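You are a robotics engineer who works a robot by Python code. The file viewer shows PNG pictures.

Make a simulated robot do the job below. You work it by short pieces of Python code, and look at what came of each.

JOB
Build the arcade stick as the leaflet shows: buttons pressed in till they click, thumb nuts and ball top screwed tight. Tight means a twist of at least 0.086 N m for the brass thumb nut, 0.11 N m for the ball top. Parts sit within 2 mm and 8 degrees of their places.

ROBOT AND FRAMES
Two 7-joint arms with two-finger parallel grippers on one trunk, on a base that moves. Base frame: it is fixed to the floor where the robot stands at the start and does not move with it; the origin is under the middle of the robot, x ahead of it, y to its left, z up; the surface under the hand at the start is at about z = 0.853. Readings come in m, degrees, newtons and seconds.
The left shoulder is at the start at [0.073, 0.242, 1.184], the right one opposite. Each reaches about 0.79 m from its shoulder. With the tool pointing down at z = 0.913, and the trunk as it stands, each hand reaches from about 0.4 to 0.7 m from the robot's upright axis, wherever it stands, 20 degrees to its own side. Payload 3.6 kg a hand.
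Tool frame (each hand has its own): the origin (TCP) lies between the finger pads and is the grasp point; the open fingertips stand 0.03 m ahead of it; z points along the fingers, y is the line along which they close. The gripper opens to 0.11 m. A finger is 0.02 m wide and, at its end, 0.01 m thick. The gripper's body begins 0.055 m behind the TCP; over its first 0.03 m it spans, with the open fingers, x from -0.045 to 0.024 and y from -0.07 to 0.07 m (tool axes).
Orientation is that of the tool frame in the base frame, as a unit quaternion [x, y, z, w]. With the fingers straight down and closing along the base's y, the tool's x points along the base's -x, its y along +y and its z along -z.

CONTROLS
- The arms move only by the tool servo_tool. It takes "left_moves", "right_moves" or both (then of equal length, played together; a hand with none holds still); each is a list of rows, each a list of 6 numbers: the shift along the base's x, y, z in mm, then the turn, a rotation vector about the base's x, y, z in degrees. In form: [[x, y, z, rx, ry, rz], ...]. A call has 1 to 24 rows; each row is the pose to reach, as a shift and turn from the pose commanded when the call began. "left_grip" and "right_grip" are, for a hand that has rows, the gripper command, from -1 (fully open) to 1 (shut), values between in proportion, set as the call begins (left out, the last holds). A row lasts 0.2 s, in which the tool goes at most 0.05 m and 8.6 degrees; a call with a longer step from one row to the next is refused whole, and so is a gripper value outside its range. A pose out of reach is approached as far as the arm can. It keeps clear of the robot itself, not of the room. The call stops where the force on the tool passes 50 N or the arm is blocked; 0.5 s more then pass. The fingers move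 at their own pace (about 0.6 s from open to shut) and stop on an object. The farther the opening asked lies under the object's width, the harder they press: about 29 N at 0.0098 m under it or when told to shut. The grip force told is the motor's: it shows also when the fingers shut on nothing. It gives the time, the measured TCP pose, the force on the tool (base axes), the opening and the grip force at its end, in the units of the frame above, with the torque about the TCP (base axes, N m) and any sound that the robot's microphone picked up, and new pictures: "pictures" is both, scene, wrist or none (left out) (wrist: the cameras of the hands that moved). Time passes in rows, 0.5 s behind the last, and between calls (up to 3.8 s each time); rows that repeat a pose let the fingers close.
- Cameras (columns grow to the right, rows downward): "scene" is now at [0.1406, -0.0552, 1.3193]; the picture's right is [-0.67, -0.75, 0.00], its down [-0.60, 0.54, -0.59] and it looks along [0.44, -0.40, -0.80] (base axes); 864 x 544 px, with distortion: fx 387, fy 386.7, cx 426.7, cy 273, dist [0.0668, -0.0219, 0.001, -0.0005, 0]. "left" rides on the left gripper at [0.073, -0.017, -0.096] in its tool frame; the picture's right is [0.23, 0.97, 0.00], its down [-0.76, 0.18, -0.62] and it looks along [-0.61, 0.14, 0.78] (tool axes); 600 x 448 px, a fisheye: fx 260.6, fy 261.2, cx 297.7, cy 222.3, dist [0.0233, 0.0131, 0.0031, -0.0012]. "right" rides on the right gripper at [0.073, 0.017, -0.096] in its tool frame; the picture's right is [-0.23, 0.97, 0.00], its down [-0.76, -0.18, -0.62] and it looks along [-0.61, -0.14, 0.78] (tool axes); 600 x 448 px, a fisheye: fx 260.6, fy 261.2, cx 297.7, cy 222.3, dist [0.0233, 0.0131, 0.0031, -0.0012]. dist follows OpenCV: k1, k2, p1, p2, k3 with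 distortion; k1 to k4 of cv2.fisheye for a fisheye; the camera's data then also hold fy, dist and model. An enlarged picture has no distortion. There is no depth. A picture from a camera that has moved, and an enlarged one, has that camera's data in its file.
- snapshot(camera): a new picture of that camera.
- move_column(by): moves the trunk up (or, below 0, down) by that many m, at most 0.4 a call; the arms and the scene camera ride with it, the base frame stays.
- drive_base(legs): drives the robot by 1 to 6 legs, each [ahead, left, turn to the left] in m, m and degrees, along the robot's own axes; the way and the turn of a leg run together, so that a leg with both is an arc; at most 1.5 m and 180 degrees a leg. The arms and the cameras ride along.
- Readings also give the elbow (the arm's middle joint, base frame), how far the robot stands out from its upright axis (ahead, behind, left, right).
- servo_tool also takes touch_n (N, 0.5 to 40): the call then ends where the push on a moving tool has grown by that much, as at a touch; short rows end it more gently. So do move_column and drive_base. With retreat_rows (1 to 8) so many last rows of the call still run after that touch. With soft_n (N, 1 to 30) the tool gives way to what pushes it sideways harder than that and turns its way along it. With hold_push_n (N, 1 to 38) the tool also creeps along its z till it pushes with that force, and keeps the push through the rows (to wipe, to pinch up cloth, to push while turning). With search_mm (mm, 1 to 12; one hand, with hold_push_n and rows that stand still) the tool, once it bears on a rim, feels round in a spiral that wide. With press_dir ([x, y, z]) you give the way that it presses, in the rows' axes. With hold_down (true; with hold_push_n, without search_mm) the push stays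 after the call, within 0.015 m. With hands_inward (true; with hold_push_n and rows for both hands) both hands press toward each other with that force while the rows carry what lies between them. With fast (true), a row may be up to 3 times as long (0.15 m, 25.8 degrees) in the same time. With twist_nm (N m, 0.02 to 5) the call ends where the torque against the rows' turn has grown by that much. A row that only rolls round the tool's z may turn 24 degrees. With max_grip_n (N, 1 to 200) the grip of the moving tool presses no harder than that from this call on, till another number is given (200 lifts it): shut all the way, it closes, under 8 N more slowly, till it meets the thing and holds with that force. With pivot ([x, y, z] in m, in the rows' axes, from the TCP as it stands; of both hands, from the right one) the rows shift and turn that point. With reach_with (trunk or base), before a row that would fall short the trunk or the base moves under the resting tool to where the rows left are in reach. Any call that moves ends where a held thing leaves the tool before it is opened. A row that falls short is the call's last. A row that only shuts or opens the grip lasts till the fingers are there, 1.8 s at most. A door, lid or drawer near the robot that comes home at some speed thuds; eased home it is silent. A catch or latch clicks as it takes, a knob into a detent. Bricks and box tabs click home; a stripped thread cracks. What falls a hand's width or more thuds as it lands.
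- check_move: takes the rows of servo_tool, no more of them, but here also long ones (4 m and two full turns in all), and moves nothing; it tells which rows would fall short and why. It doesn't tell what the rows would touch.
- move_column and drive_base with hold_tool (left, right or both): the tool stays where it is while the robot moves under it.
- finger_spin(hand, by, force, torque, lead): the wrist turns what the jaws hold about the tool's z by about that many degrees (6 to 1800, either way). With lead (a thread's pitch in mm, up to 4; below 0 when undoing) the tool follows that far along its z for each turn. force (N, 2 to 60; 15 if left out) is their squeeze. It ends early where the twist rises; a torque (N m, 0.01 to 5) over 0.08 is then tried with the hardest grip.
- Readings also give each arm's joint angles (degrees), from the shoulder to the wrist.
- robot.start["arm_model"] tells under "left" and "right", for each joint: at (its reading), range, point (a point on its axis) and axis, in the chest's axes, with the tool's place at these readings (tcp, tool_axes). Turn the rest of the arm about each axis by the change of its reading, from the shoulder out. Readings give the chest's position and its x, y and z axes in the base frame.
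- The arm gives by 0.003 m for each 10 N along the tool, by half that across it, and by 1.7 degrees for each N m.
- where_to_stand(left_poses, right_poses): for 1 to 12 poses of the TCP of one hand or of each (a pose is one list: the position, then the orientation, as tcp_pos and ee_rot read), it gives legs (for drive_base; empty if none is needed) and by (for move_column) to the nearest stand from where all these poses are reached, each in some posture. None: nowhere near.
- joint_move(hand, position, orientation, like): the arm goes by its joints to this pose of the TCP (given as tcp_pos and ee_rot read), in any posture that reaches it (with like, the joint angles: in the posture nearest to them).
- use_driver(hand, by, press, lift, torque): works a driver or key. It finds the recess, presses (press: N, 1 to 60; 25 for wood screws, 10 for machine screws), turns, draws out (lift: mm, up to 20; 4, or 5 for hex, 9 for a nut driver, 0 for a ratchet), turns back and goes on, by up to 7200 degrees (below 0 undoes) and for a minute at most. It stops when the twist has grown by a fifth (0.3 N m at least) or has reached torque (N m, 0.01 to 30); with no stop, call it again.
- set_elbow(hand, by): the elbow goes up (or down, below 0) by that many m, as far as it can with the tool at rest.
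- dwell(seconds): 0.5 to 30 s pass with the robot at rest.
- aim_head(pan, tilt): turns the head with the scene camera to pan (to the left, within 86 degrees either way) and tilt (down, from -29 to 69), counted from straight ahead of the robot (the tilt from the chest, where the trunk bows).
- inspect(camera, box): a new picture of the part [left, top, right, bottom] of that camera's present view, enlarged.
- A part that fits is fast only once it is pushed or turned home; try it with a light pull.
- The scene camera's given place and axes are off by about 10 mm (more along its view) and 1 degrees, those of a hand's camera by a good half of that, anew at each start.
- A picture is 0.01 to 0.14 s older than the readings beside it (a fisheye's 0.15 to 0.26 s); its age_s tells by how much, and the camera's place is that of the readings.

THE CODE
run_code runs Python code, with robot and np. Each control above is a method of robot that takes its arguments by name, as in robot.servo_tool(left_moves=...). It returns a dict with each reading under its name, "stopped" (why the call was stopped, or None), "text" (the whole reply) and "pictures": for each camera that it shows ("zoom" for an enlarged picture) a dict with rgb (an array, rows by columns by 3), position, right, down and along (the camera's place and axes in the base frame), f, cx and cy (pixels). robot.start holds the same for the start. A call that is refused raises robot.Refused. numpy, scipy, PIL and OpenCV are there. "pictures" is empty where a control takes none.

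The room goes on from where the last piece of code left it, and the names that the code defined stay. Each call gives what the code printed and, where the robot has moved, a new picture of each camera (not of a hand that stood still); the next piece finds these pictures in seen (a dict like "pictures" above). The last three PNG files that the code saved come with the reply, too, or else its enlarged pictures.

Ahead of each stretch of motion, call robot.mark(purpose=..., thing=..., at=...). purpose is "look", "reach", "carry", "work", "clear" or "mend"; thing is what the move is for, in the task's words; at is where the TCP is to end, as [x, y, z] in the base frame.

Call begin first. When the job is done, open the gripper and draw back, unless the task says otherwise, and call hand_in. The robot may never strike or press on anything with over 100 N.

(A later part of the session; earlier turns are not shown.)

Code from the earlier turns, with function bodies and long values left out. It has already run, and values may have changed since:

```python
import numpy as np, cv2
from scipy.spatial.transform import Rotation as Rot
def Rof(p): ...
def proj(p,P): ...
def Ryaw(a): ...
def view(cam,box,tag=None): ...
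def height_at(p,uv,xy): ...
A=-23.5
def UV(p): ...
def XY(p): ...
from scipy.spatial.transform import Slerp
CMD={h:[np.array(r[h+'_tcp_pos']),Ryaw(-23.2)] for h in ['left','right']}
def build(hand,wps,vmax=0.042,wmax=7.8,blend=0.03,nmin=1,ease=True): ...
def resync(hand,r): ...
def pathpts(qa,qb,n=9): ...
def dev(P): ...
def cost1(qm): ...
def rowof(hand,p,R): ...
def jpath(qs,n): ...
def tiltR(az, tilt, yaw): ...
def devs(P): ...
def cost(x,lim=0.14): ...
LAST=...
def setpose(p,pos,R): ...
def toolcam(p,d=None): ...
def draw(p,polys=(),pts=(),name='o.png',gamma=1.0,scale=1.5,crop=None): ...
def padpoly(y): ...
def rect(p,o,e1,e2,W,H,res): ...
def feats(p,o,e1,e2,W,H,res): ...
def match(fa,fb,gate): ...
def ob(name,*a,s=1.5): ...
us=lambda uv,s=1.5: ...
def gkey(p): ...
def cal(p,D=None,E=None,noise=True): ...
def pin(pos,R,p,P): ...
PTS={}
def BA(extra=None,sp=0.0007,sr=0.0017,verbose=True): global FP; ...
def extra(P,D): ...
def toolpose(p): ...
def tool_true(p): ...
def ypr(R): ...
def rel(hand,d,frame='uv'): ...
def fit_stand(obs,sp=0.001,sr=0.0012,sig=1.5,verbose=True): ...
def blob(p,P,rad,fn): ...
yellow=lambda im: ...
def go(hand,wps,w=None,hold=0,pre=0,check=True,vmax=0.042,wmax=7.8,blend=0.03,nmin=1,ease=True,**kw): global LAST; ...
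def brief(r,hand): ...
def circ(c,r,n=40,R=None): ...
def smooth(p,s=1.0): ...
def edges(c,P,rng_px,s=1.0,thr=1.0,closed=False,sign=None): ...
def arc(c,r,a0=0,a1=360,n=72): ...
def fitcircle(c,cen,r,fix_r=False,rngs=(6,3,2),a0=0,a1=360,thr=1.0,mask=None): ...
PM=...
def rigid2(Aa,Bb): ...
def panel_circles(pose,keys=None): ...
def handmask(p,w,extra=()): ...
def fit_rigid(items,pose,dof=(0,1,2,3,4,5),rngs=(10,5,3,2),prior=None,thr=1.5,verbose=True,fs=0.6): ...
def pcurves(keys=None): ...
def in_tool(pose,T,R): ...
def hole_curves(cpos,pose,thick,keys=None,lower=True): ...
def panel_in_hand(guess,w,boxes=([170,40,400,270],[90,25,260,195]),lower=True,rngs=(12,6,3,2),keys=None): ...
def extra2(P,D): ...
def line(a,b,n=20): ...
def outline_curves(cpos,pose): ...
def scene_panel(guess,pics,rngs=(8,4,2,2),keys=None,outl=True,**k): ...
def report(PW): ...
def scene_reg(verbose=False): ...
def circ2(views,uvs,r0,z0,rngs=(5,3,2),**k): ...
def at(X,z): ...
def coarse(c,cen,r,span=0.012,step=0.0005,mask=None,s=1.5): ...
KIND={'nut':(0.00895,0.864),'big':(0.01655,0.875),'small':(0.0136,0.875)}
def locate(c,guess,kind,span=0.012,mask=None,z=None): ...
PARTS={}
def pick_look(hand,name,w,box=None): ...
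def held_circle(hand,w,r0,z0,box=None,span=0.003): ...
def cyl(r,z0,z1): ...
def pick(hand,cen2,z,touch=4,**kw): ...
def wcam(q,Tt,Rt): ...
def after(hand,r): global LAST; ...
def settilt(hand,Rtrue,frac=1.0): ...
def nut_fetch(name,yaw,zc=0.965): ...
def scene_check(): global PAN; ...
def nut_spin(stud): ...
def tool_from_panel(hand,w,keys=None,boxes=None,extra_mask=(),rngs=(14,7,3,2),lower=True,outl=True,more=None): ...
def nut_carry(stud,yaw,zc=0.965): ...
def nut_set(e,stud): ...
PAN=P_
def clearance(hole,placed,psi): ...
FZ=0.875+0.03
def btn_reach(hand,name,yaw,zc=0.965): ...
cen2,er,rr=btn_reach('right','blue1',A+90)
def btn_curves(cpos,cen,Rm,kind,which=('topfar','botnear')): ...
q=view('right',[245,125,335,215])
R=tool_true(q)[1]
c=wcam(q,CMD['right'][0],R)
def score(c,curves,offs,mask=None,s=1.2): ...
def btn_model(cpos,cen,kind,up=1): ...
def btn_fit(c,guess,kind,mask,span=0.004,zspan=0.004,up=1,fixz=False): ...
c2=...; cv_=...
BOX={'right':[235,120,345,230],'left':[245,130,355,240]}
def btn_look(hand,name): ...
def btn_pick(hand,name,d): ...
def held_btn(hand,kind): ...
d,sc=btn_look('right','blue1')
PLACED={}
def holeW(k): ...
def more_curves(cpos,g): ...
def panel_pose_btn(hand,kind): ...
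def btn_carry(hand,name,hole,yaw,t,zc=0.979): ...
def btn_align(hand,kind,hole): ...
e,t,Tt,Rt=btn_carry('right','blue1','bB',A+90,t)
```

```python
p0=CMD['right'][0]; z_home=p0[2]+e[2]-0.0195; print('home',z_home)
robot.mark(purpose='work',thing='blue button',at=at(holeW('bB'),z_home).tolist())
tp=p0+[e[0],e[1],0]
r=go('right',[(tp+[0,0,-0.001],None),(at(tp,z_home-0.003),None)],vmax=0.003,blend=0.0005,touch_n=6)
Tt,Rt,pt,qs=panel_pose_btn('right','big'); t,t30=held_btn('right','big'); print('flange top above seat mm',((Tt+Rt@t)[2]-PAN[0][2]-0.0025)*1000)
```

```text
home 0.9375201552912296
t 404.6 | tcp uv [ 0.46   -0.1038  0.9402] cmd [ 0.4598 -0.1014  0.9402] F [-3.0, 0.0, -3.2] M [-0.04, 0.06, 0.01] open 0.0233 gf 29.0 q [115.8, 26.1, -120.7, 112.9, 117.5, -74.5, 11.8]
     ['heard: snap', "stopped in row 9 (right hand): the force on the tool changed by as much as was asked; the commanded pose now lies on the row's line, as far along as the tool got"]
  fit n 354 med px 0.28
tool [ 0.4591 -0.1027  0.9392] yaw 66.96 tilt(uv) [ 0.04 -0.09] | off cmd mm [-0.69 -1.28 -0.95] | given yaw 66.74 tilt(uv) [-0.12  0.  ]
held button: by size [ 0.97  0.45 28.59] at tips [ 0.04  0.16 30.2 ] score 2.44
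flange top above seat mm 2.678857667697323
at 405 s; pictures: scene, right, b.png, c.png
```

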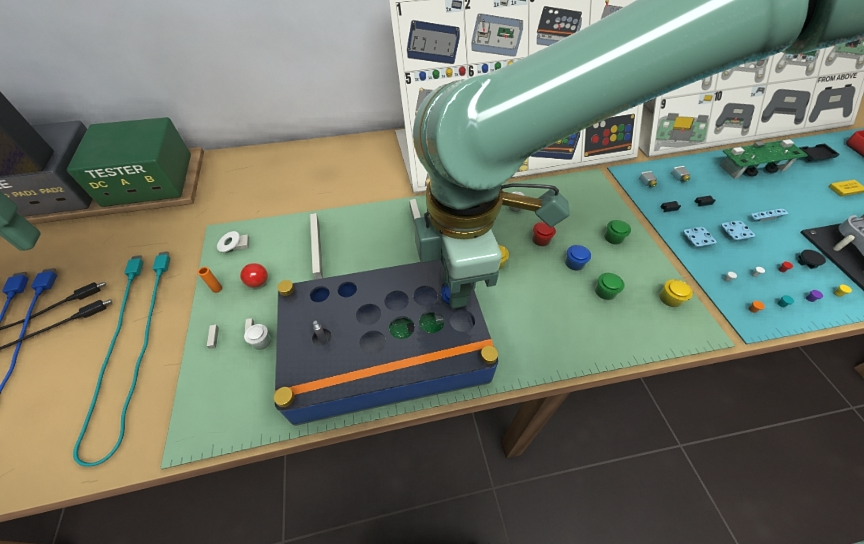

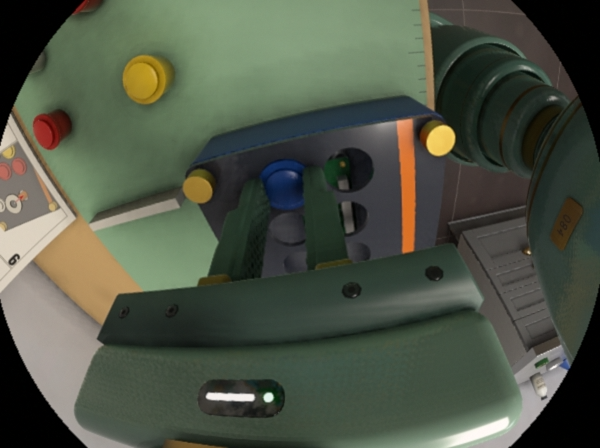

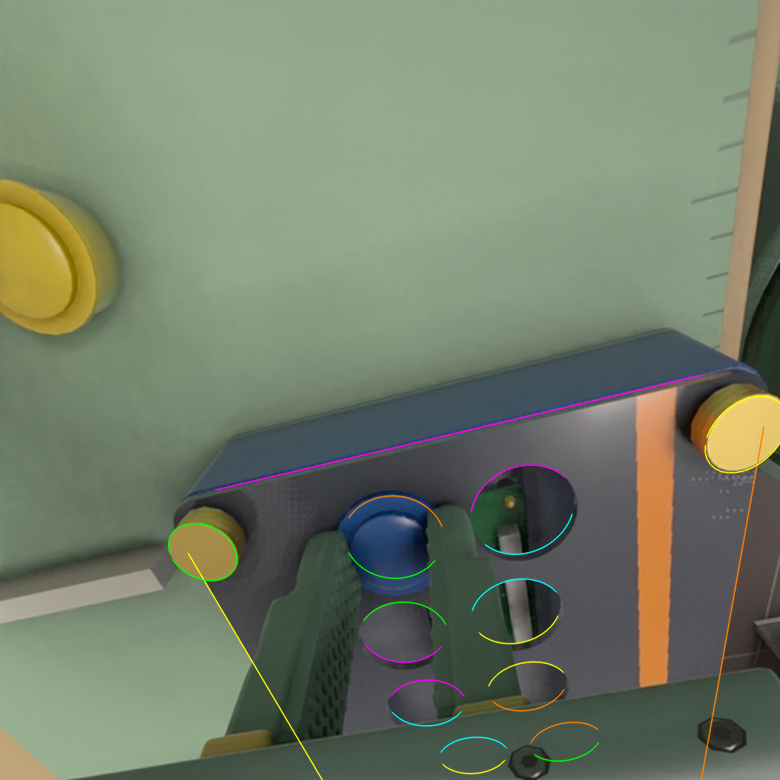

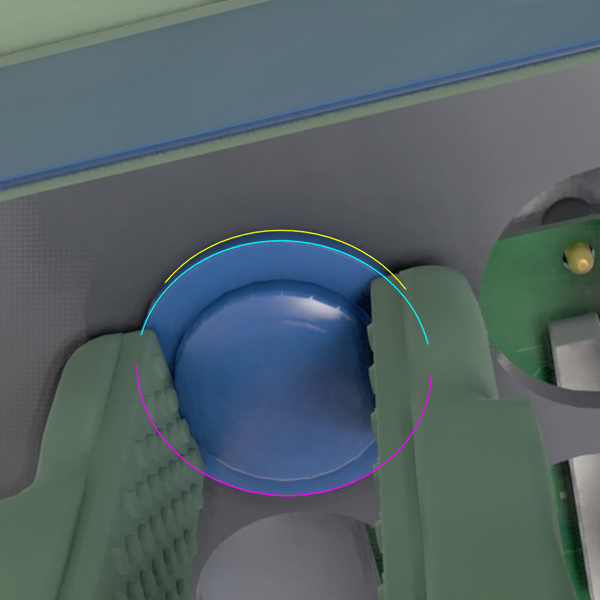

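```python
p0=CMD['right'][0]
r=go('right',[(p0+[0,0,-0.010],None)],vmax=0.002,touch_n=20,ease=False)
Tt,Rt,pt,qs=panel_pose_btn('right','big'); t,t30=held_btn('right','big'); print('flange top above panel mm',((Tt+Rt@t)[2]-PAN[0][2])*1000)
scene_reg(); ps=view('scene',[415,265,495,325])
draw(cal(ps),[circ(holeW('bB')+[0,0,0.0025],.01642),circ(holeW('bB'),.01642)],name='a.png',scale=1,gamma=0.7)
```

```text
t 406.4 | tcp uv [ 0.46   -0.1037  0.9401] cmd [ 0.4598 -0.1014  0.9401] F [-5.7, -2.6, 1.1] M [-0.13, 0.04, -0.1] open 0.023 gf 29.0 q [115.8, 26.0, -120.7, 112.8, 117.3, -74.6, 12.1]
     ["stopped in row 6 (right hand): the force on the tool changed by as much as was asked; the commanded pose now lies on the row's line, as far along as the tool got"]
  fit n 358 med px 0.30
tool [ 0.4591 -0.1026  0.9392] yaw 66.88 tilt(uv) [ 0.18 -0.23] | off cmd mm [-0.76 -1.18 -0.95] | given yaw 66.70 tilt(uv) [ 0.12 -0.06]
held button: by size [ 1.05  0.47 28.41] at tips [ 0.02  0.14 30.2 ] score 2.45
flange top above panel mm 5.260510835366605
  scene reg n 34 [-0.05 -0.03 -0.32] [-0.001  0.016  0.032]
at 406 s; pictures: scene, b.png, c.png, a.png
```

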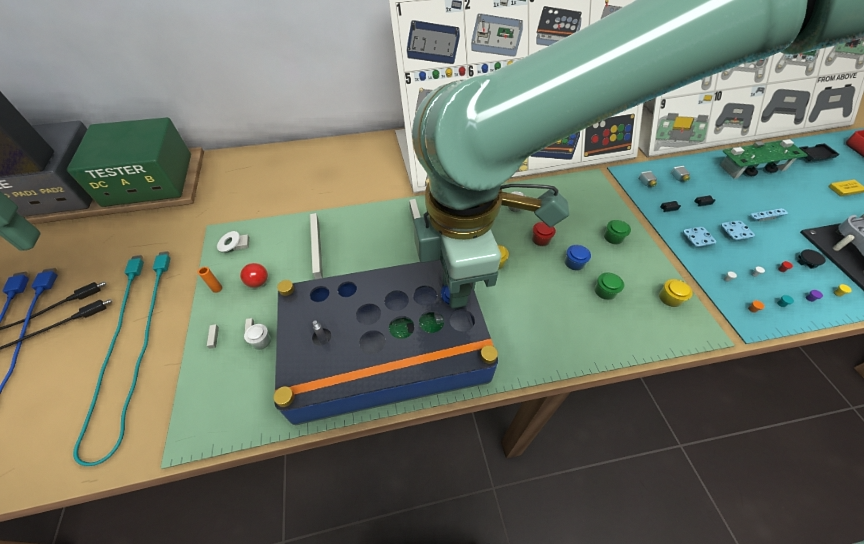

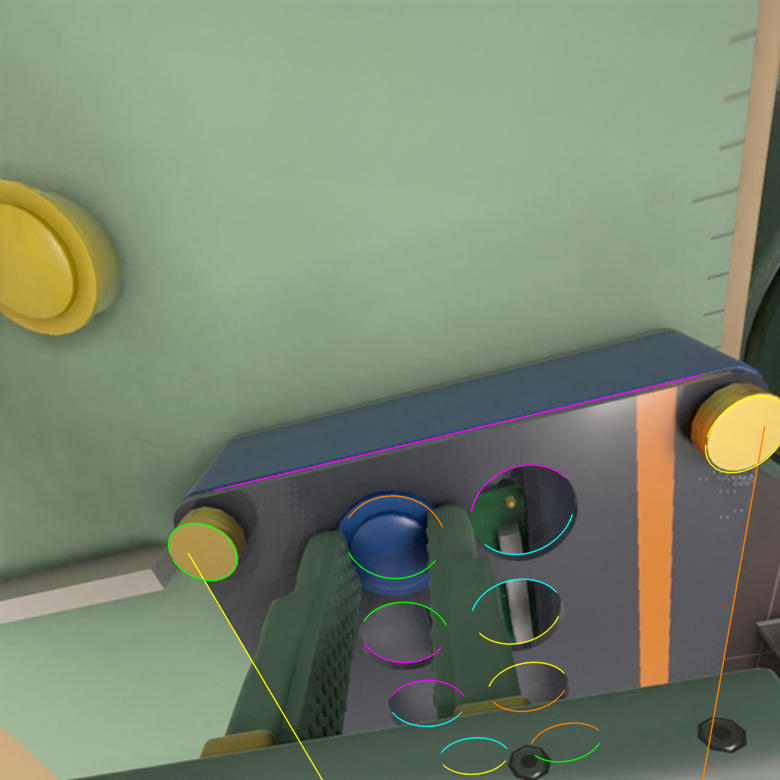

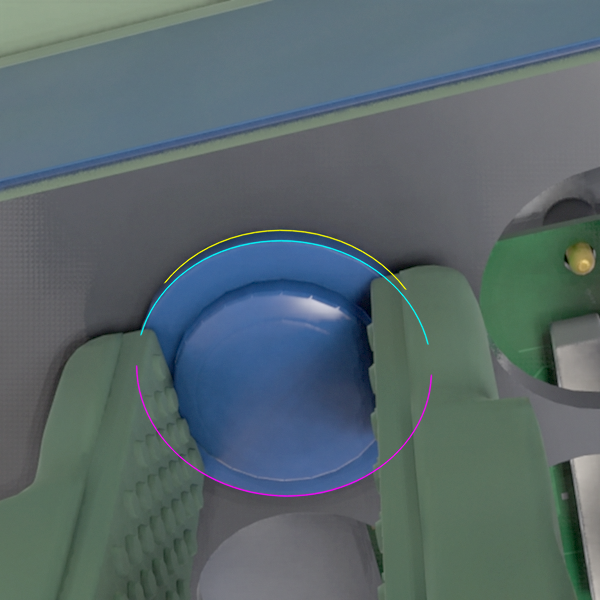

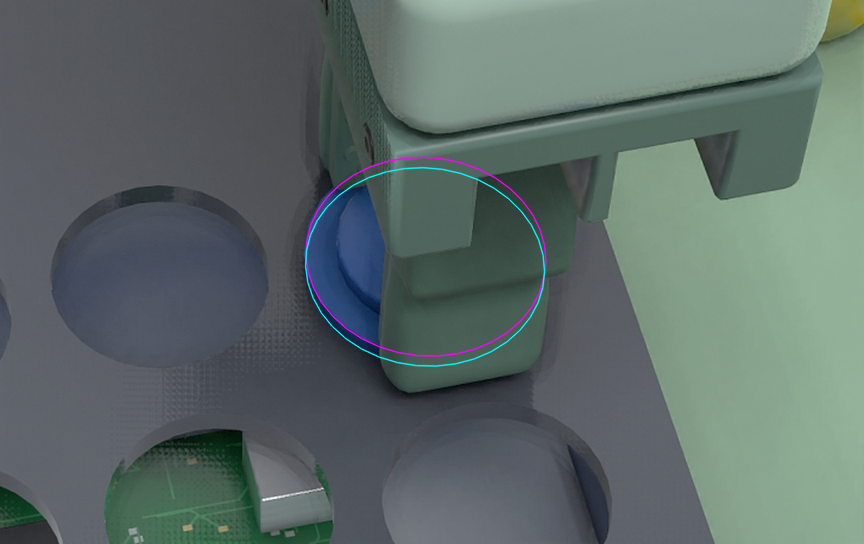

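```python
r=go('right',[(CMD['right'][0]+[0,0,0.002],None)],hold=2)
Tt,Rt,pt,qs=panel_pose_btn('right','big')
```

```text
t 407.1 | tcp uv [ 0.46   -0.1037  0.9401] cmd [ 0.4598 -0.1014  0.9421] F [-2.3, -2.5, -4.1] M [-0.09, -0.02, -0.07] open 0.023 gf 28.7 q [115.9, 26.0, -120.7, 113.0, 117.2, -74.6, 12.2]
    None ['left_mean force: [0.07, 0.32, 0.09]', 'right_mean force: [-1.72, -2.35, -4.68]']
  fit n 353 med px 0.28
tool [ 0.4591 -0.1026  0.9391] yaw 66.91 tilt(uv) [ 0.2 -0.2] | off cmd mm [-0.77 -1.17 -2.97] | given yaw 66.70 tilt(uv) [ 0.13 -0.05]
at 407 s; pictures: scene, b.png
```

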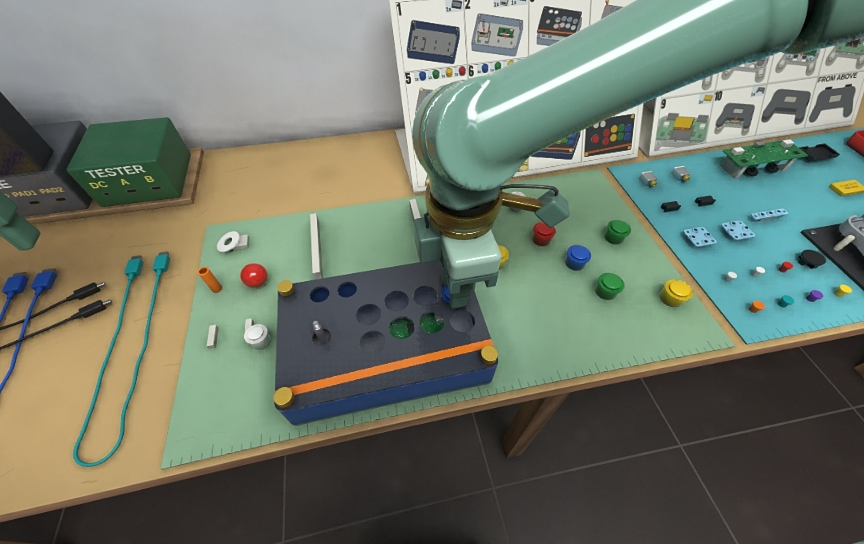

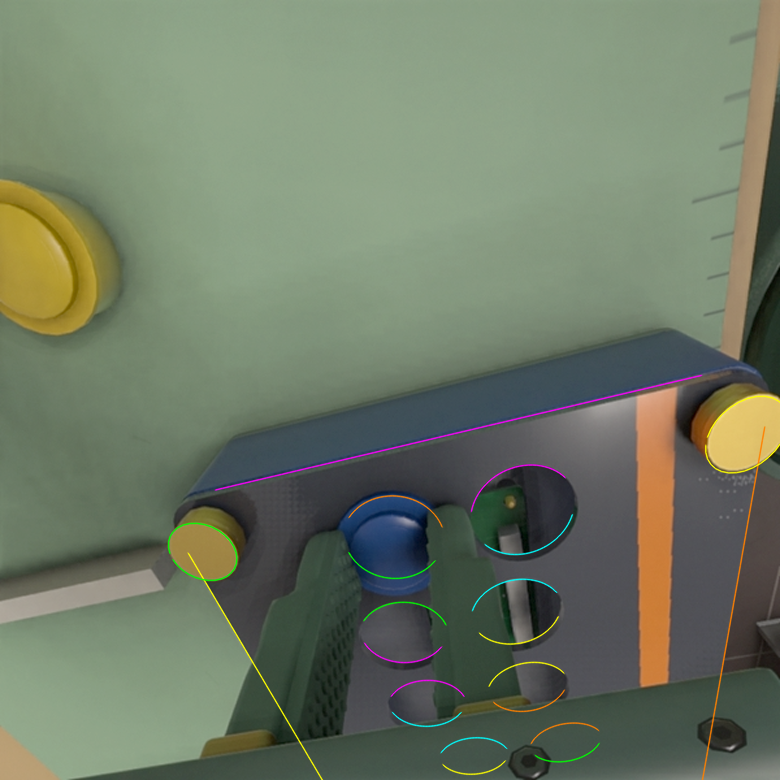

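```python
import inspect as _ins
def build(hand,wps,vmax=0.042,wmax=7.8,blend=0.03,nmin=1,ease=True):
    p0,R0=CMD[hand]
    P=[np.array(p0)];Rs=[R0]
    for w in wps:
        P.append(np.array(w[0],float)); o=w[1] if len(w)>1 else None
        Rs.append(Rs[-1] if o is None else (Ryaw(o) if np.ndim(o)==0 else np.array(o)))
    n=len(P)-1; sl=Slerp(np.arange(n+1),Rot.from_matrix(np.array(Rs)))
    P=np.array(P); L=np.maximum(np.linalg.norm(np.diff(P,axis=0),axis=1),1e-9)
    ts=np.linspace(0,n,n*200+1); pos=np.array([np.interp(ts,np.arange(n+1),P[:,k]) for k in range(3)]).T
    for i in range(1,n):
        b=min(blend,L[i-1]*0.5,L[i]*0.5); a0=i-b/L[i-1];a1=i+b/L[i]
        Pa=P[i]+(P[i-1]-P[i])*b/L[i-1];Pb=P[i]+(P[i+1]-P[i])*b/L[i]
        m=(ts>=a0)&(ts<=a1); tt=ts[m]; w=np.where(tt<i,0.5*(tt-a0)/(i-a0),0.5+0.5*(tt-i)/(a1-i))[:,None]
        pos[m]=(1-w)**2*Pa+2*w*(1-w)*P[i]+w**2*Pb
    rot=sl(ts); dth=np.degrees((rot[1:]*rot[:-1].inv()).magnitude())
    c=np.r_[0,np.cumsum(np.maximum(np.linalg.norm(np.diff(pos,axis=0),axis=1)/vmax,dth/wmax)+1e-9)]
    tot=c[-1]
    if ease and tot>2.2:
        head,tail=[0.35,0.7],[0.6,0.28,0.1,0.025]
        w=np.array(head+[1.]*int(np.ceil(tot-sum(head)-sum(tail)))+tail)
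    else: w=np.ones(max(nmin,int(np.ceil(tot))))
    s_=np.cumsum(w)/w.sum()*tot; tq=np.clip(np.interp(s_,c,ts),0,n); tq[-1]=n
    pq=np.array([np.interp(tq,ts,pos[:,k]) for k in range(3)]).T; pq[-1]=P[-1]
    rq=(sl(tq)*Rot.from_matrix(R0).inv()).as_rotvec(degrees=True)
    rows=np.c_[(pq-p0)*1000,rq]
    return [[float(x) for x in row] for row in rows],P[-1],Rs[-1]
def bname(name): return name.rstrip('12').replace('yel','yellow')+' button'
def btn_reach(hand,name,yaw,zc=0.968,pre=1):
    cen,kind=PARTS[name]; w=0.0285 if kind=='big' else 0.0228
    robot.mark(purpose='reach',thing=bname(name),at=at(cen,FZ).tolist())
    p0=CMD[hand][0]
    r=go(hand,[(at(p0,zc),None),(at(cen,zc),yaw),(at(cen,FZ+0.016),yaw)],w=w,blend=0.02,pre=pre)
    return btn_look(hand,name)
PLACED['bB']=('big',np.zeros(3))
CMD['right'][0]=CMD['right'][0]+XY([0,0,0])
d,sc=btn_reach('right','green2',A+90)
scene_reg(); ps=view('scene',[415,265,495,325]); c=cal(ps)
t,sc_,cv_=btn_fit(c,holeW('bB')+[0,0,0.003],'big',None,span=0.002,zspan=0.0001,fixz=True)
print('flange top height if centred',UV(height_at(c,proj(c,t),holeW('bB'))-holeW('bB'))*1000)
draw(c,[circ(holeW('bB')+[0,0,0.003],.0165),circ(holeW('bB'),.0165)],name='b.png',scale=1.3,gamma=0.7)
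```

```text
t 410.8 | tcp uv [ 0.454  -0.3222  0.9201] cmd [ 0.4538 -0.321   0.921 ] F [-0.5, -1.7, 0.4] M [0.01, 0.01, -0.02] open 0.0281 gf 0.0 q [116.0, 65.4, -124.8, 118.0, 111.3, -83.0, -15.1]
green2 rel. to aim uvz mm [  0.77  -0.7  -44.89] score 2.42 yaw 66.71 tilt(uv) [ 0.01 -0.06]
  scene reg n 34 [-0.1  -0.06 -0.28] [0.006 0.016 0.022]
flange top height if centred [-0.0215 -0.0631  2.6681]
at 411 s; pictures: scene, right, a.png, b.png
```

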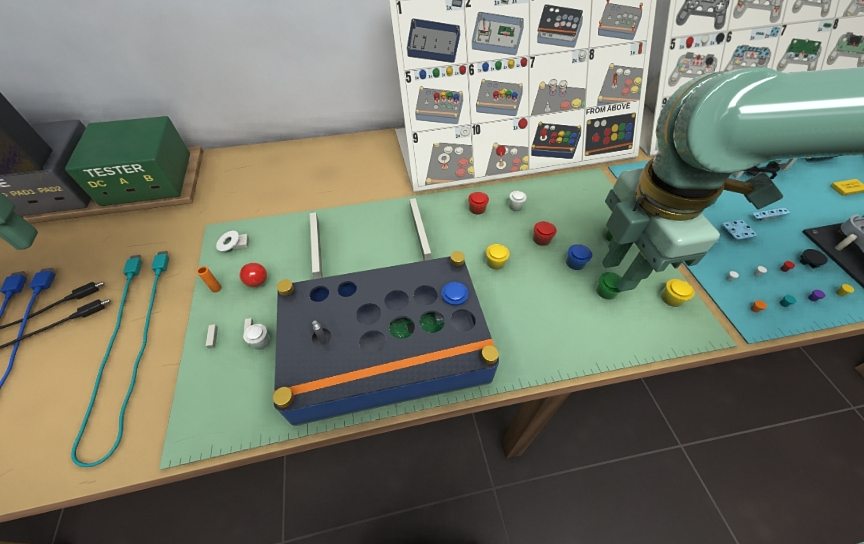

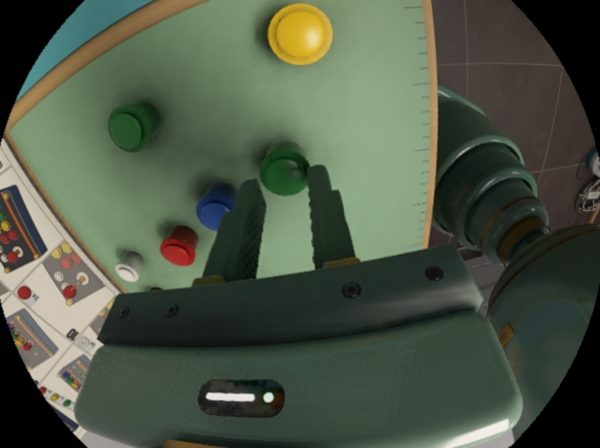

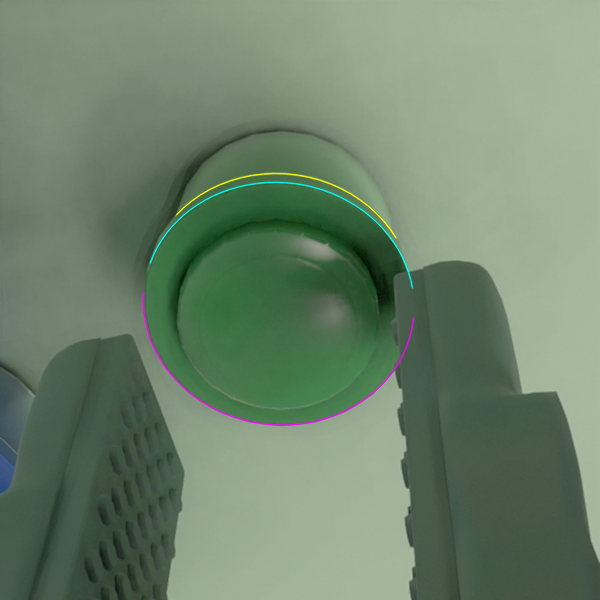

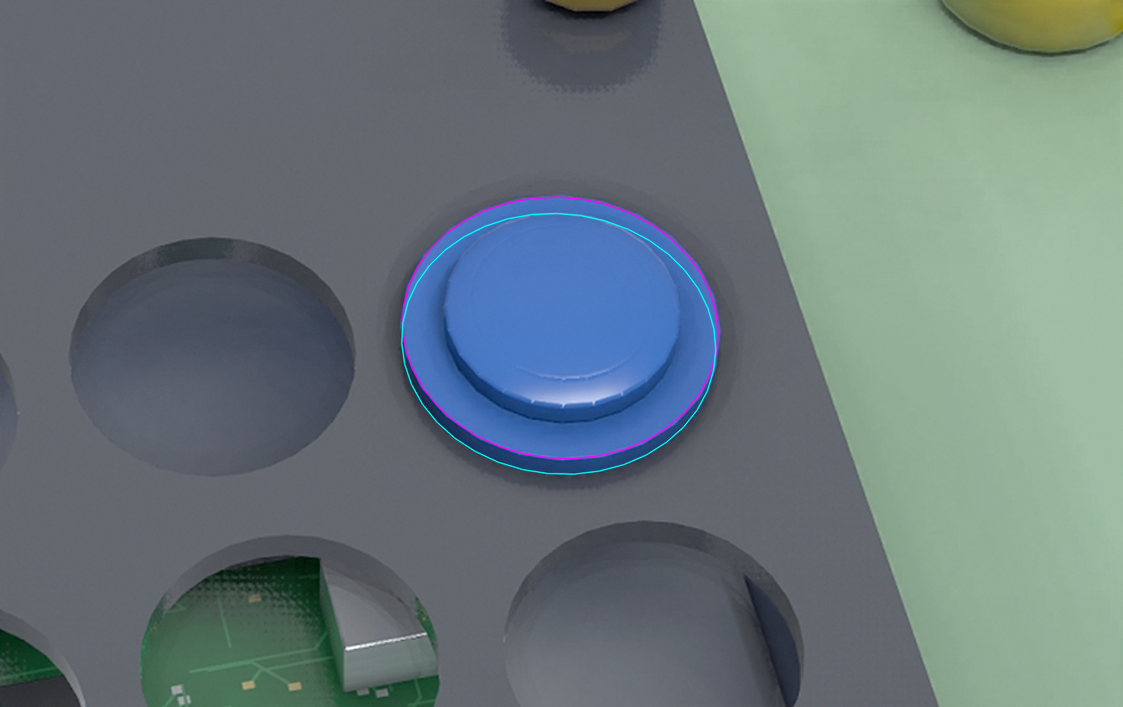

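```python
KIND['big']=(0.01662,0.875);KIND['small']=(0.0136,0.875)
def more_curves(cpos,g):
    out=[]; cl=g[1].T@(cpos-g[0])
    for k,(kind,off) in PLACED.items():
        c0=np.r_[PM[k],0.003]+off; d=cl-c0; az=np.degrees(np.arctan2(d[1],d[0])); rf=KIND[kind][0]-0.0001
        out.append(arc(c0,rf,az+100,az+260,24)); out.append(arc(c0,rf,az-80,az+80,24))
    for k in ['FL','FR','BL','BR']:
        c0=PAN[1].T@(at(PTS['stud'+k],0.9172)-PAN[0]); out.append(arc(c0,0.00895,n=20))
    return out
def btn_pick(hand,name,d):
    kind=PARTS[name][1]; p0=CMD[hand][0]
    r=go(hand,[(p0+[d[0],d[1],-0.006],None),(p0+[d[0],d[1],d[2]+0.03-0.004],None)],touch_n=4,vmax=0.005,blend=0.001,ease=False)
    assert r['stopped'] and abs(r[hand+'_tcp_pos'][2]-0.905)<0.0028,'touch height'
    r=go(hand,[(CMD[hand][0],None)],w=0.0)
    w0=0.0233 if kind=='big' else 0.0175
    assert abs(r[hand+'_opening']-w0)<0.0015,'opening'
    return held_btn(hand,kind)[1]
def btn_carry(hand,name,hole,yaw,t,zc=0.979):
    kind=PARTS[name][1]; hw=holeW(hole); R=Ryaw(yaw); tp=hw-R@[t[0],0,0]
    robot.mark(purpose='carry',thing=bname(name),at=at(hw,0.939).tolist())
    p0=CMD[hand][0]
    r=go(hand,[(at(p0,zc),None),(at(tp,zc),yaw),(at(tp,0.9615),yaw)],blend=0.015)
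    assert not r['stopped']
    return btn_align(hand,kind,hole)
def btn_align(hand,kind,hole):
    Tt,Rt,pt,qs=panel_pose_btn(hand,kind); t,t30=held_btn(hand,kind)
    bot=Tt+Rt@np.array([t30[0],t30[1]-0.00015,0.0305+0.0222]); e=holeW(hole)-bot; print('hole - button bottom uvz mm',np.round(UV(e)*1000,2))
    return e
def btn_press(hand,name,hole,e):
    kind=PARTS[name][1]; p0=CMD[hand][0]; z_home=p0[2]+e[2]-0.0192
    assert np.hypot(*e[:2])<0.003 and -0.006<e[2]<-0.001
    robot.mark(purpose='work',thing=bname(name),at=at(holeW(hole),z_home).tolist())
    tp=p0+[e[0]*0.9,e[1]*0.9,0]
    r=go(hand,[(tp+[0,0,-0.001],None),(at(tp,z_home-0.008),None)],vmax=0.003,blend=0.0005,touch_n=15,ease=False)
    snapd='snap' in r['text'] or 'click' in r['text']
    Tt,Rt,pt,qs=panel_pose_btn(hand,kind); hgt=(Tt[2]-PAN[0][2])*1000; print('snap',snapd,'TCP above panel mm',round(hgt,2),'(seated 33.8)')
    assert snapd and hgt<34.8,'not home'
    r=go(hand,[(CMD[hand][0]+[0,0,0.0025],None)],hold=2)
    fz=r[hand+'_mean force'][2]; print('pull',fz)
    PLACED[hole]=(kind,np.zeros(3))
    return fz
d,sc=btn_look('right','green2')
t=btn_pick('right','green2',d)
e=btn_carry('right','green2','gB',A+85,t)
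```

```text
green2 rel. to aim uvz mm [  1.07   0.21 -46.66] score 2.42 yaw 66.71 tilt(uv) [ 0.01 -0.06]
t 412.4 | tcp uv [ 0.4543 -0.3211  0.9066] cmd [ 0.4549 -0.3208  0.9066] F [-1.1, -1.6, 1.7] M [-0.02, 0.0, -0.01] open 0.0279 gf 0.2 q [113.4, 64.7, -124.8, 117.1, 108.7, -80.7, -15.5]
     ["stopped in row 5 (right hand): the force on the tool changed by as much as was asked; the commanded pose now lies on the row's line, as far along as the tool got"]
t 412.9 | tcp uv [ 0.4544 -0.321   0.9066] cmd [ 0.4549 -0.3208  0.9066] F [0.3, 0.6, 3.0] M [0.0, 0.03, -0.01] open 0.0231 gf 29.4 q [113.4, 64.6, -124.7, 117.0, 108.9, -80.7, -15.6]
    None ['left_mean force: [-0.06, 0.44, -0.23]', 'right_mean force: [-0.75, -0.32, 1.27]']
held button: by size [ 0.03  0.15 30.13] at tips [-0.01  0.13 30.2 ] score 2.42
t 415.7 | tcp uv [ 0.4656 -0.0661  0.9606] cmd [ 0.4651 -0.0666  0.9615] F [-0.8, 0.7, -0.2] M [0.02, 0.0, 0.0] open 0.0231 gf 29.5 q [116.0, 21.2, -115.9, 108.9, 122.8, -78.9, 19.3]
  fit n 653 med px 0.19
tool [ 0.4647 -0.0661  0.96  ] yaw 61.91 tilt(uv) [-0.23 -0.04] | off cmd mm [-0.41  0.5  -1.47] | given yaw 61.78 tilt(uv) [-0.35  0.23]
held button: by size [ 0.08  0.12 30.07] at tips [ 0.01  0.1  30.2 ] score 2.31
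hole - button bottom uvz mm [ 0.57 -0.43 -1.86]
at 416 s; pictures: scene, right, a.png, b.png, c.png
```

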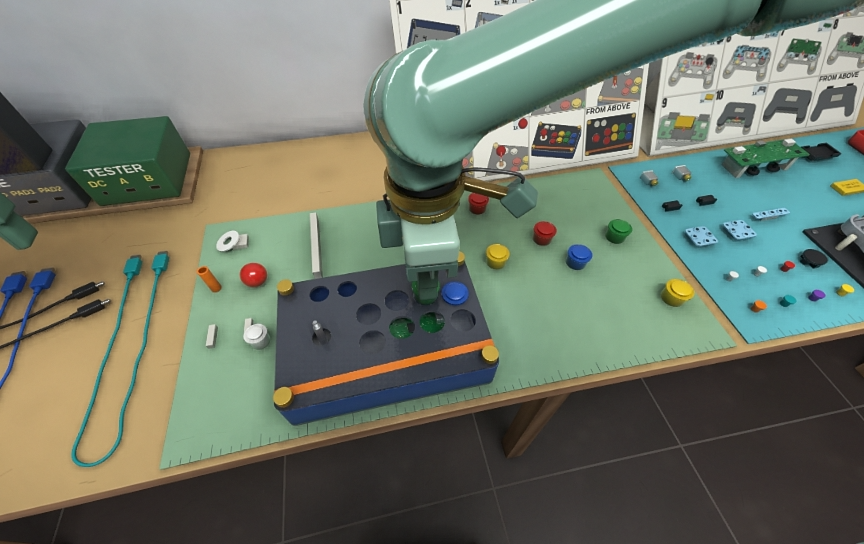

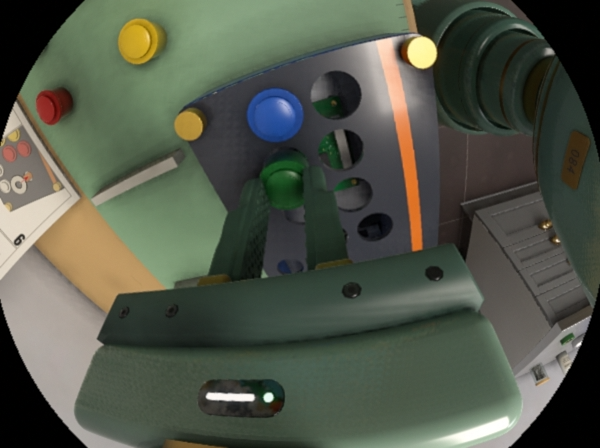

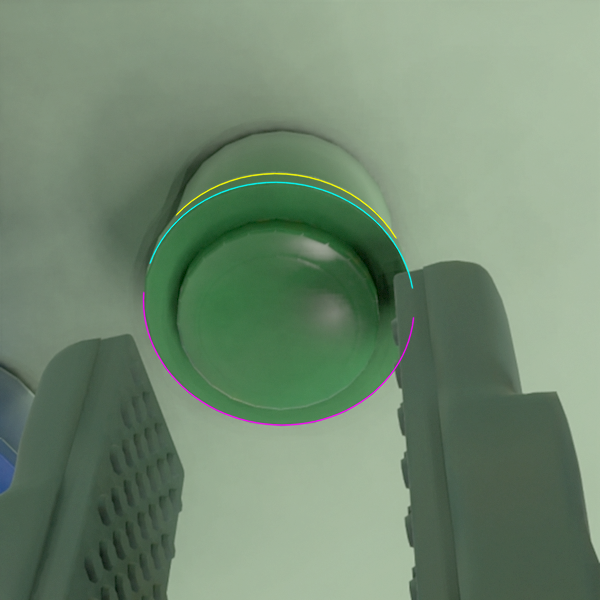

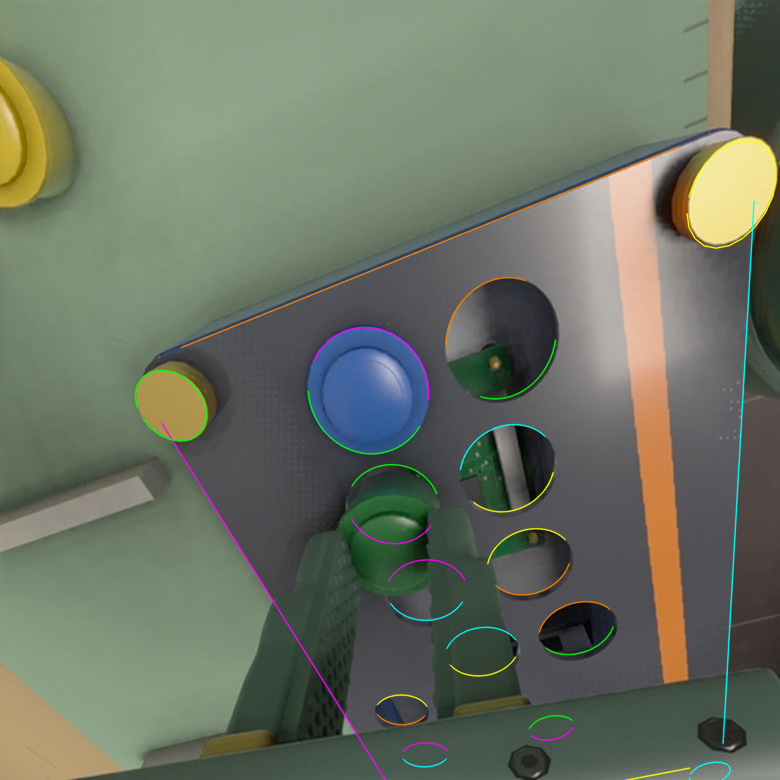

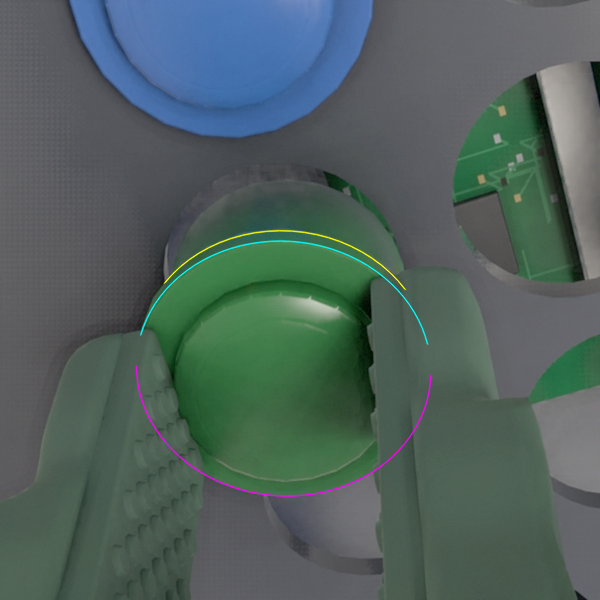

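```python
fz=btn_press('right','green2','gB',e); assert fz<-2.5
def fetch(hand,name,hole,yaw,ypick=None):
    d,sc=btn_reach(hand,name,yaw if ypick is None else ypick)
    assert sc>2.1 and np.hypot(*d[:2])<0.004 and abs(d[2]+0.046)<0.003,'look'
    t=btn_pick(hand,name,d)
    return btn_carry(hand,name,hole,yaw,t)
e=fetch('right','yel1','yB',A+90)
```

```text
t 418.3 | tcp uv [ 0.4645 -0.0655  0.9407] cmd [ 0.4656 -0.067   0.9407] F [-0.4, 1.7, 1.4] M [0.02, 0.01, 0.0] open 0.0231 gf 29.2 q [113.3, 20.9, -116.7, 108.3, 119.0, -77.2, 19.5]
     ['heard: snap', "stopped in row 10 (right hand): the force on the tool changed by as much as was asked; the commanded pose now lies on the row's line, as far along as the tool got"]
  fit n 548 med px 0.19
tool [ 0.465  -0.0667  0.939 ] yaw 61.89 tilt(uv) [0.09 0.1 ] | off cmd mm [-0.58  0.28 -1.69] | given yaw 61.65 tilt(uv) [-0.09  0.38]
snap True TCP above panel mm 33.53 (seated 33.8)
t 419.0 | tcp uv [ 0.4645 -0.0655  0.9407] cmd [ 0.4656 -0.067   0.9432] F [2.5, 3.3, -6.4] M [0.06, -0.07, 0.0] open 0.0231 gf 28.4 q [113.4, 21.0, -116.7, 108.6, 118.9, -77.2, 19.7]
    None ['left_mean force: [0.08, 0.27, -0.49]', 'right_mean force: [3.04, 2.35, -5.94]']
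pull -5.94
t 422.4 | tcp uv [ 0.535  -0.1875  0.9189] cmd [ 0.5356 -0.1876  0.921 ] F [0.0, -1.2, 0.4] M [0.03, -0.02, -0.01] open 0.0289 gf 0.1 q [107.5, 37.0, -115.4, 98.8, 117.9, -82.0, -7.0]
yel1 rel. to aim uvz mm [  0.66  -0.1  -44.52] score 2.44 yaw 66.72 tilt(uv) [-0.18  0.06]
t 423.9 | tcp uv [ 0.5371 -0.1879  0.9064] cmd [ 0.5362 -0.1877  0.9064] F [0.3, -0.1, 2.3] M [-0.02, 0.0, -0.02] open 0.029 gf 0.1 q [105.6, 36.6, -115.5, 98.0, 116.0, -80.7, -7.3]
     ["stopped in row 4 (right hand): the force on the tool changed by as much as was asked; the commanded pose now lies on the row's line, as far along as the tool got"]
t 424.4 | tcp uv [ 0.5372 -0.1881  0.9065] cmd [ 0.5362 -0.1877  0.9064] F [0.1, 0.3, 1.6] M [0.06, 0.0, 0.01] open 0.0231 gf 28.9 q [105.6, 36.7, -115.4, 97.9, 116.1, -80.8, -7.4]
    None ['left_mean force: [-0.12, -0.17, -0.13]', 'right_mean force: [0.06, -0.1, 1.45]']
held button: by size [ 0.62  0.27 29.92] at tips [ 0.46  0.22 30.2 ] score 2.43
t 426.9 | tcp uv [ 0.4649 -0.0297  0.9607] cmd [ 0.465  -0.0301  0.9615] F [0.3, -0.7, -0.6] M [0.0, 0.02, 0.02] open 0.0231 gf 29.0 q [113.6, 15.2, -113.1, 104.2, 123.5, -80.9, 17.3]
  fit n 678 med px 0.19
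tool [ 0.4638 -0.03    0.96  ] yaw 66.85 tilt(uv) [-0.   -0.09] | off cmd mm [-1.25  0.08 -1.53] | given yaw 66.67 tilt(uv) [-0.16  0.06]
held button: by size [ 0.71  0.23 29.68] at tips [ 0.41  0.13 30.2 ] score 2.42
hole - button bottom uvz mm [ 1.23 -0.05 -1.79]
at 427 s; pictures: scene, right, a.png, b.png, c.png
```

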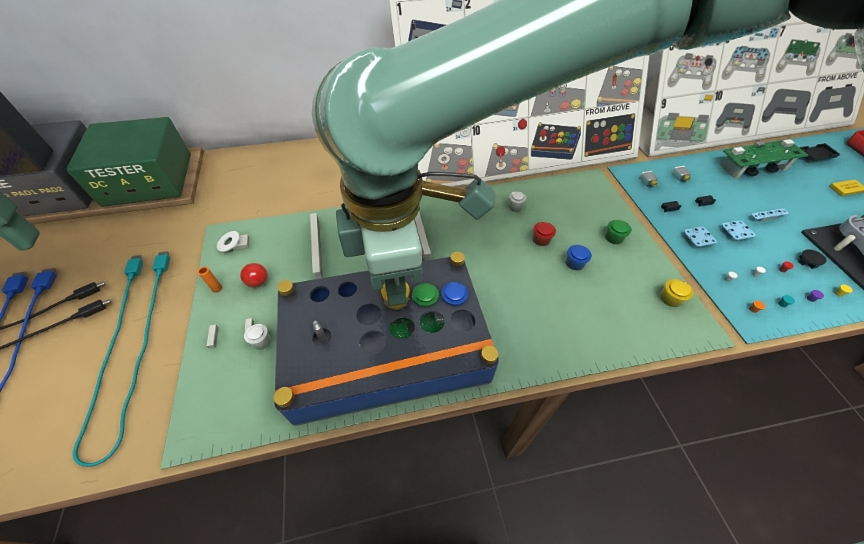

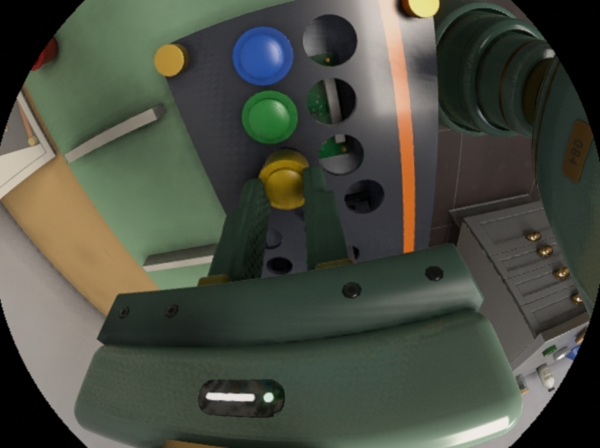

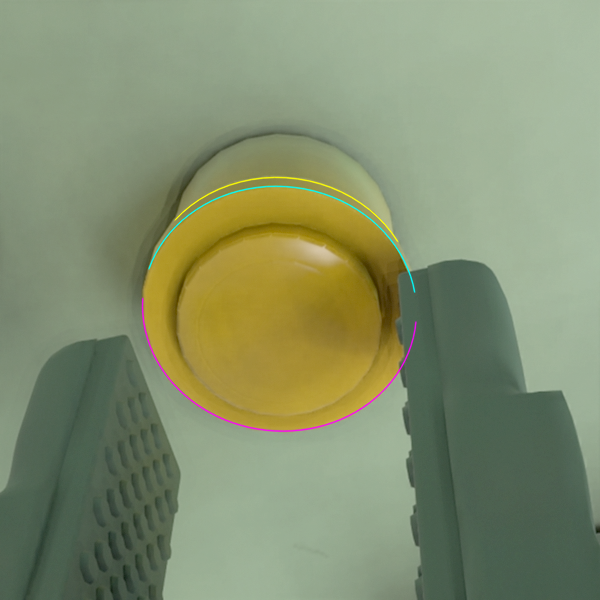

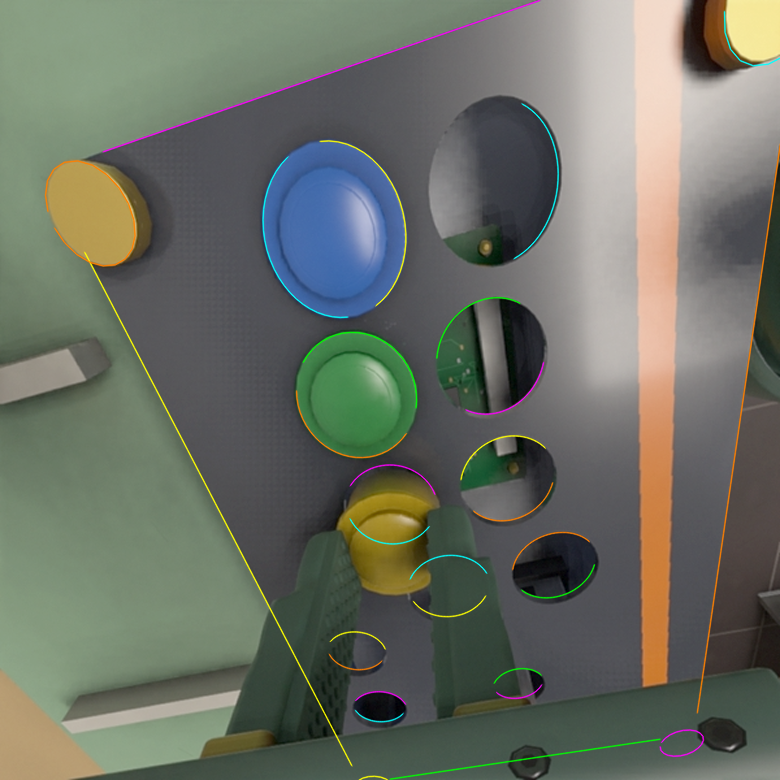

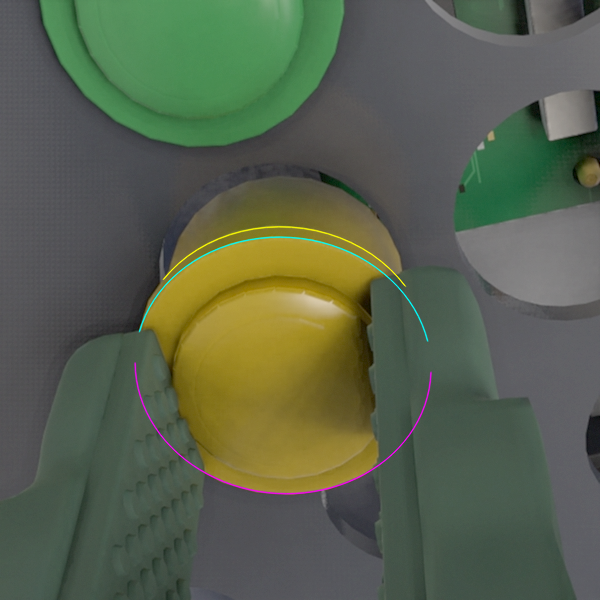

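```python
fz=btn_press('right','yel1','yB',e); assert fz<-2.5
CMD['right'][0][2]-=0.001
e=fetch('right','red1','rB',A+100,ypick=A+90)
```

```text
t 429.5 | tcp uv [ 0.4662 -0.0299  0.9409] cmd [ 0.4661 -0.0302  0.9409] F [-0.9, 0.2, 1.9] M [0.01, 0.02, -0.03] open 0.0231 gf 28.8 q [110.9, 14.8, -114.1, 103.4, 120.3, -79.5, 17.2]
     ['heard: snap', "stopped in row 10 (right hand): the force on the tool changed by as much as was asked; the commanded pose now lies on the row's line, as far along as the tool got"]
  fit n 630 med px 0.16
tool [ 0.465  -0.0302  0.939 ] yaw 66.84 tilt(uv) [-0.03 -0.14] | off cmd mm [-1.08 -0.02 -1.91] | given yaw 66.65 tilt(uv) [-0.21  0.04]
snap True TCP above panel mm 33.51 (seated 33.8)
t 430.2 | tcp uv [ 0.4662 -0.0299  0.9409] cmd [ 0.4661 -0.0302  0.9434] F [0.6, 2.6, -5.1] M [0.06, -0.02, -0.02] open 0.0231 gf 29.3 q [111.0, 15.0, -114.1, 103.6, 120.2, -79.4, 17.3]
    None ['left_mean force: [-0.13, 0.24, 0.08]', 'right_mean force: [0.15, 2.23, -4.39]']
pull -4.39
t 433.7 | tcp uv [ 0.6505 -0.1932  0.9205] cmd [ 0.651 -0.193  0.921] F [0.4, 0.9, -0.4] M [-0.04, 0.03, -0.02] open 0.028 gf 0.0 q [99.8, 22.7, -108.8, 60.0, 126.8, -89.3, -27.8]
red1 rel. to aim uvz mm [  0.58   0.59 -45.95] score 2.45 yaw 66.70 tilt(uv) [-0.14  0.03]
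t 435.3 | tcp uv [ 0.6513 -0.1915  0.9062] cmd [ 0.6516 -0.1924  0.9062] F [-0.6, 0.3, -0.3] M [0.03, 0.0, 0.02] open 0.028 gf 0.1 q [98.1, 22.3, -108.5, 59.2, 125.3, -87.9, -28.4]
     ["stopped in row 5 (right hand): the force on the tool changed by as much as was asked; the commanded pose now lies on the row's line, as far along as the tool got"]
t 435.9 | tcp uv [ 0.6508 -0.1924  0.9057] cmd [ 0.6516 -0.1924  0.9062] F [-0.2, -1.0, 1.6] M [-0.06, -0.06, -0.02] open 0.0229 gf 29.1 q [98.1, 22.2, -108.5, 59.0, 125.2, -87.9, -28.5]
    None ['left_mean force: [0.15, -0.04, 0.49]', 'right_mean force: [0.75, -0.74, 1.33]']
held button: by size [ 1.23  0.06 30.64] at tips [ 1.48  0.15 30.2 ] score 2.44
t 438.8 | tcp uv [0.4522 0.0075 0.9617] cmd [0.4527 0.0068 0.9615] F [1.2, -0.4, 0.1] M [0.01, -0.01, 0.0] open 0.0229 gf 28.8 q [111.2, 9.6, -110.3, 101.5, 123.4, -83.2, 12.3]
  fit n 633 med px 0.22
tool [0.451  0.0068 0.9612] yaw 76.76 tilt(uv) [ 0.17 -0.25] | off cmd mm [-1.71 -0.03 -0.31] | given yaw 76.49 tilt(uv) [ 0.02 -0.26]
held button: by size [ 1.18  0.37 30.54] at tips [ 1.37  0.43 30.2 ] score 2.42
hole - button bottom uvz mm [ 1.84  0.2  -3.02]
at 439 s; pictures: scene, right, a.png, b.png, c.png
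```

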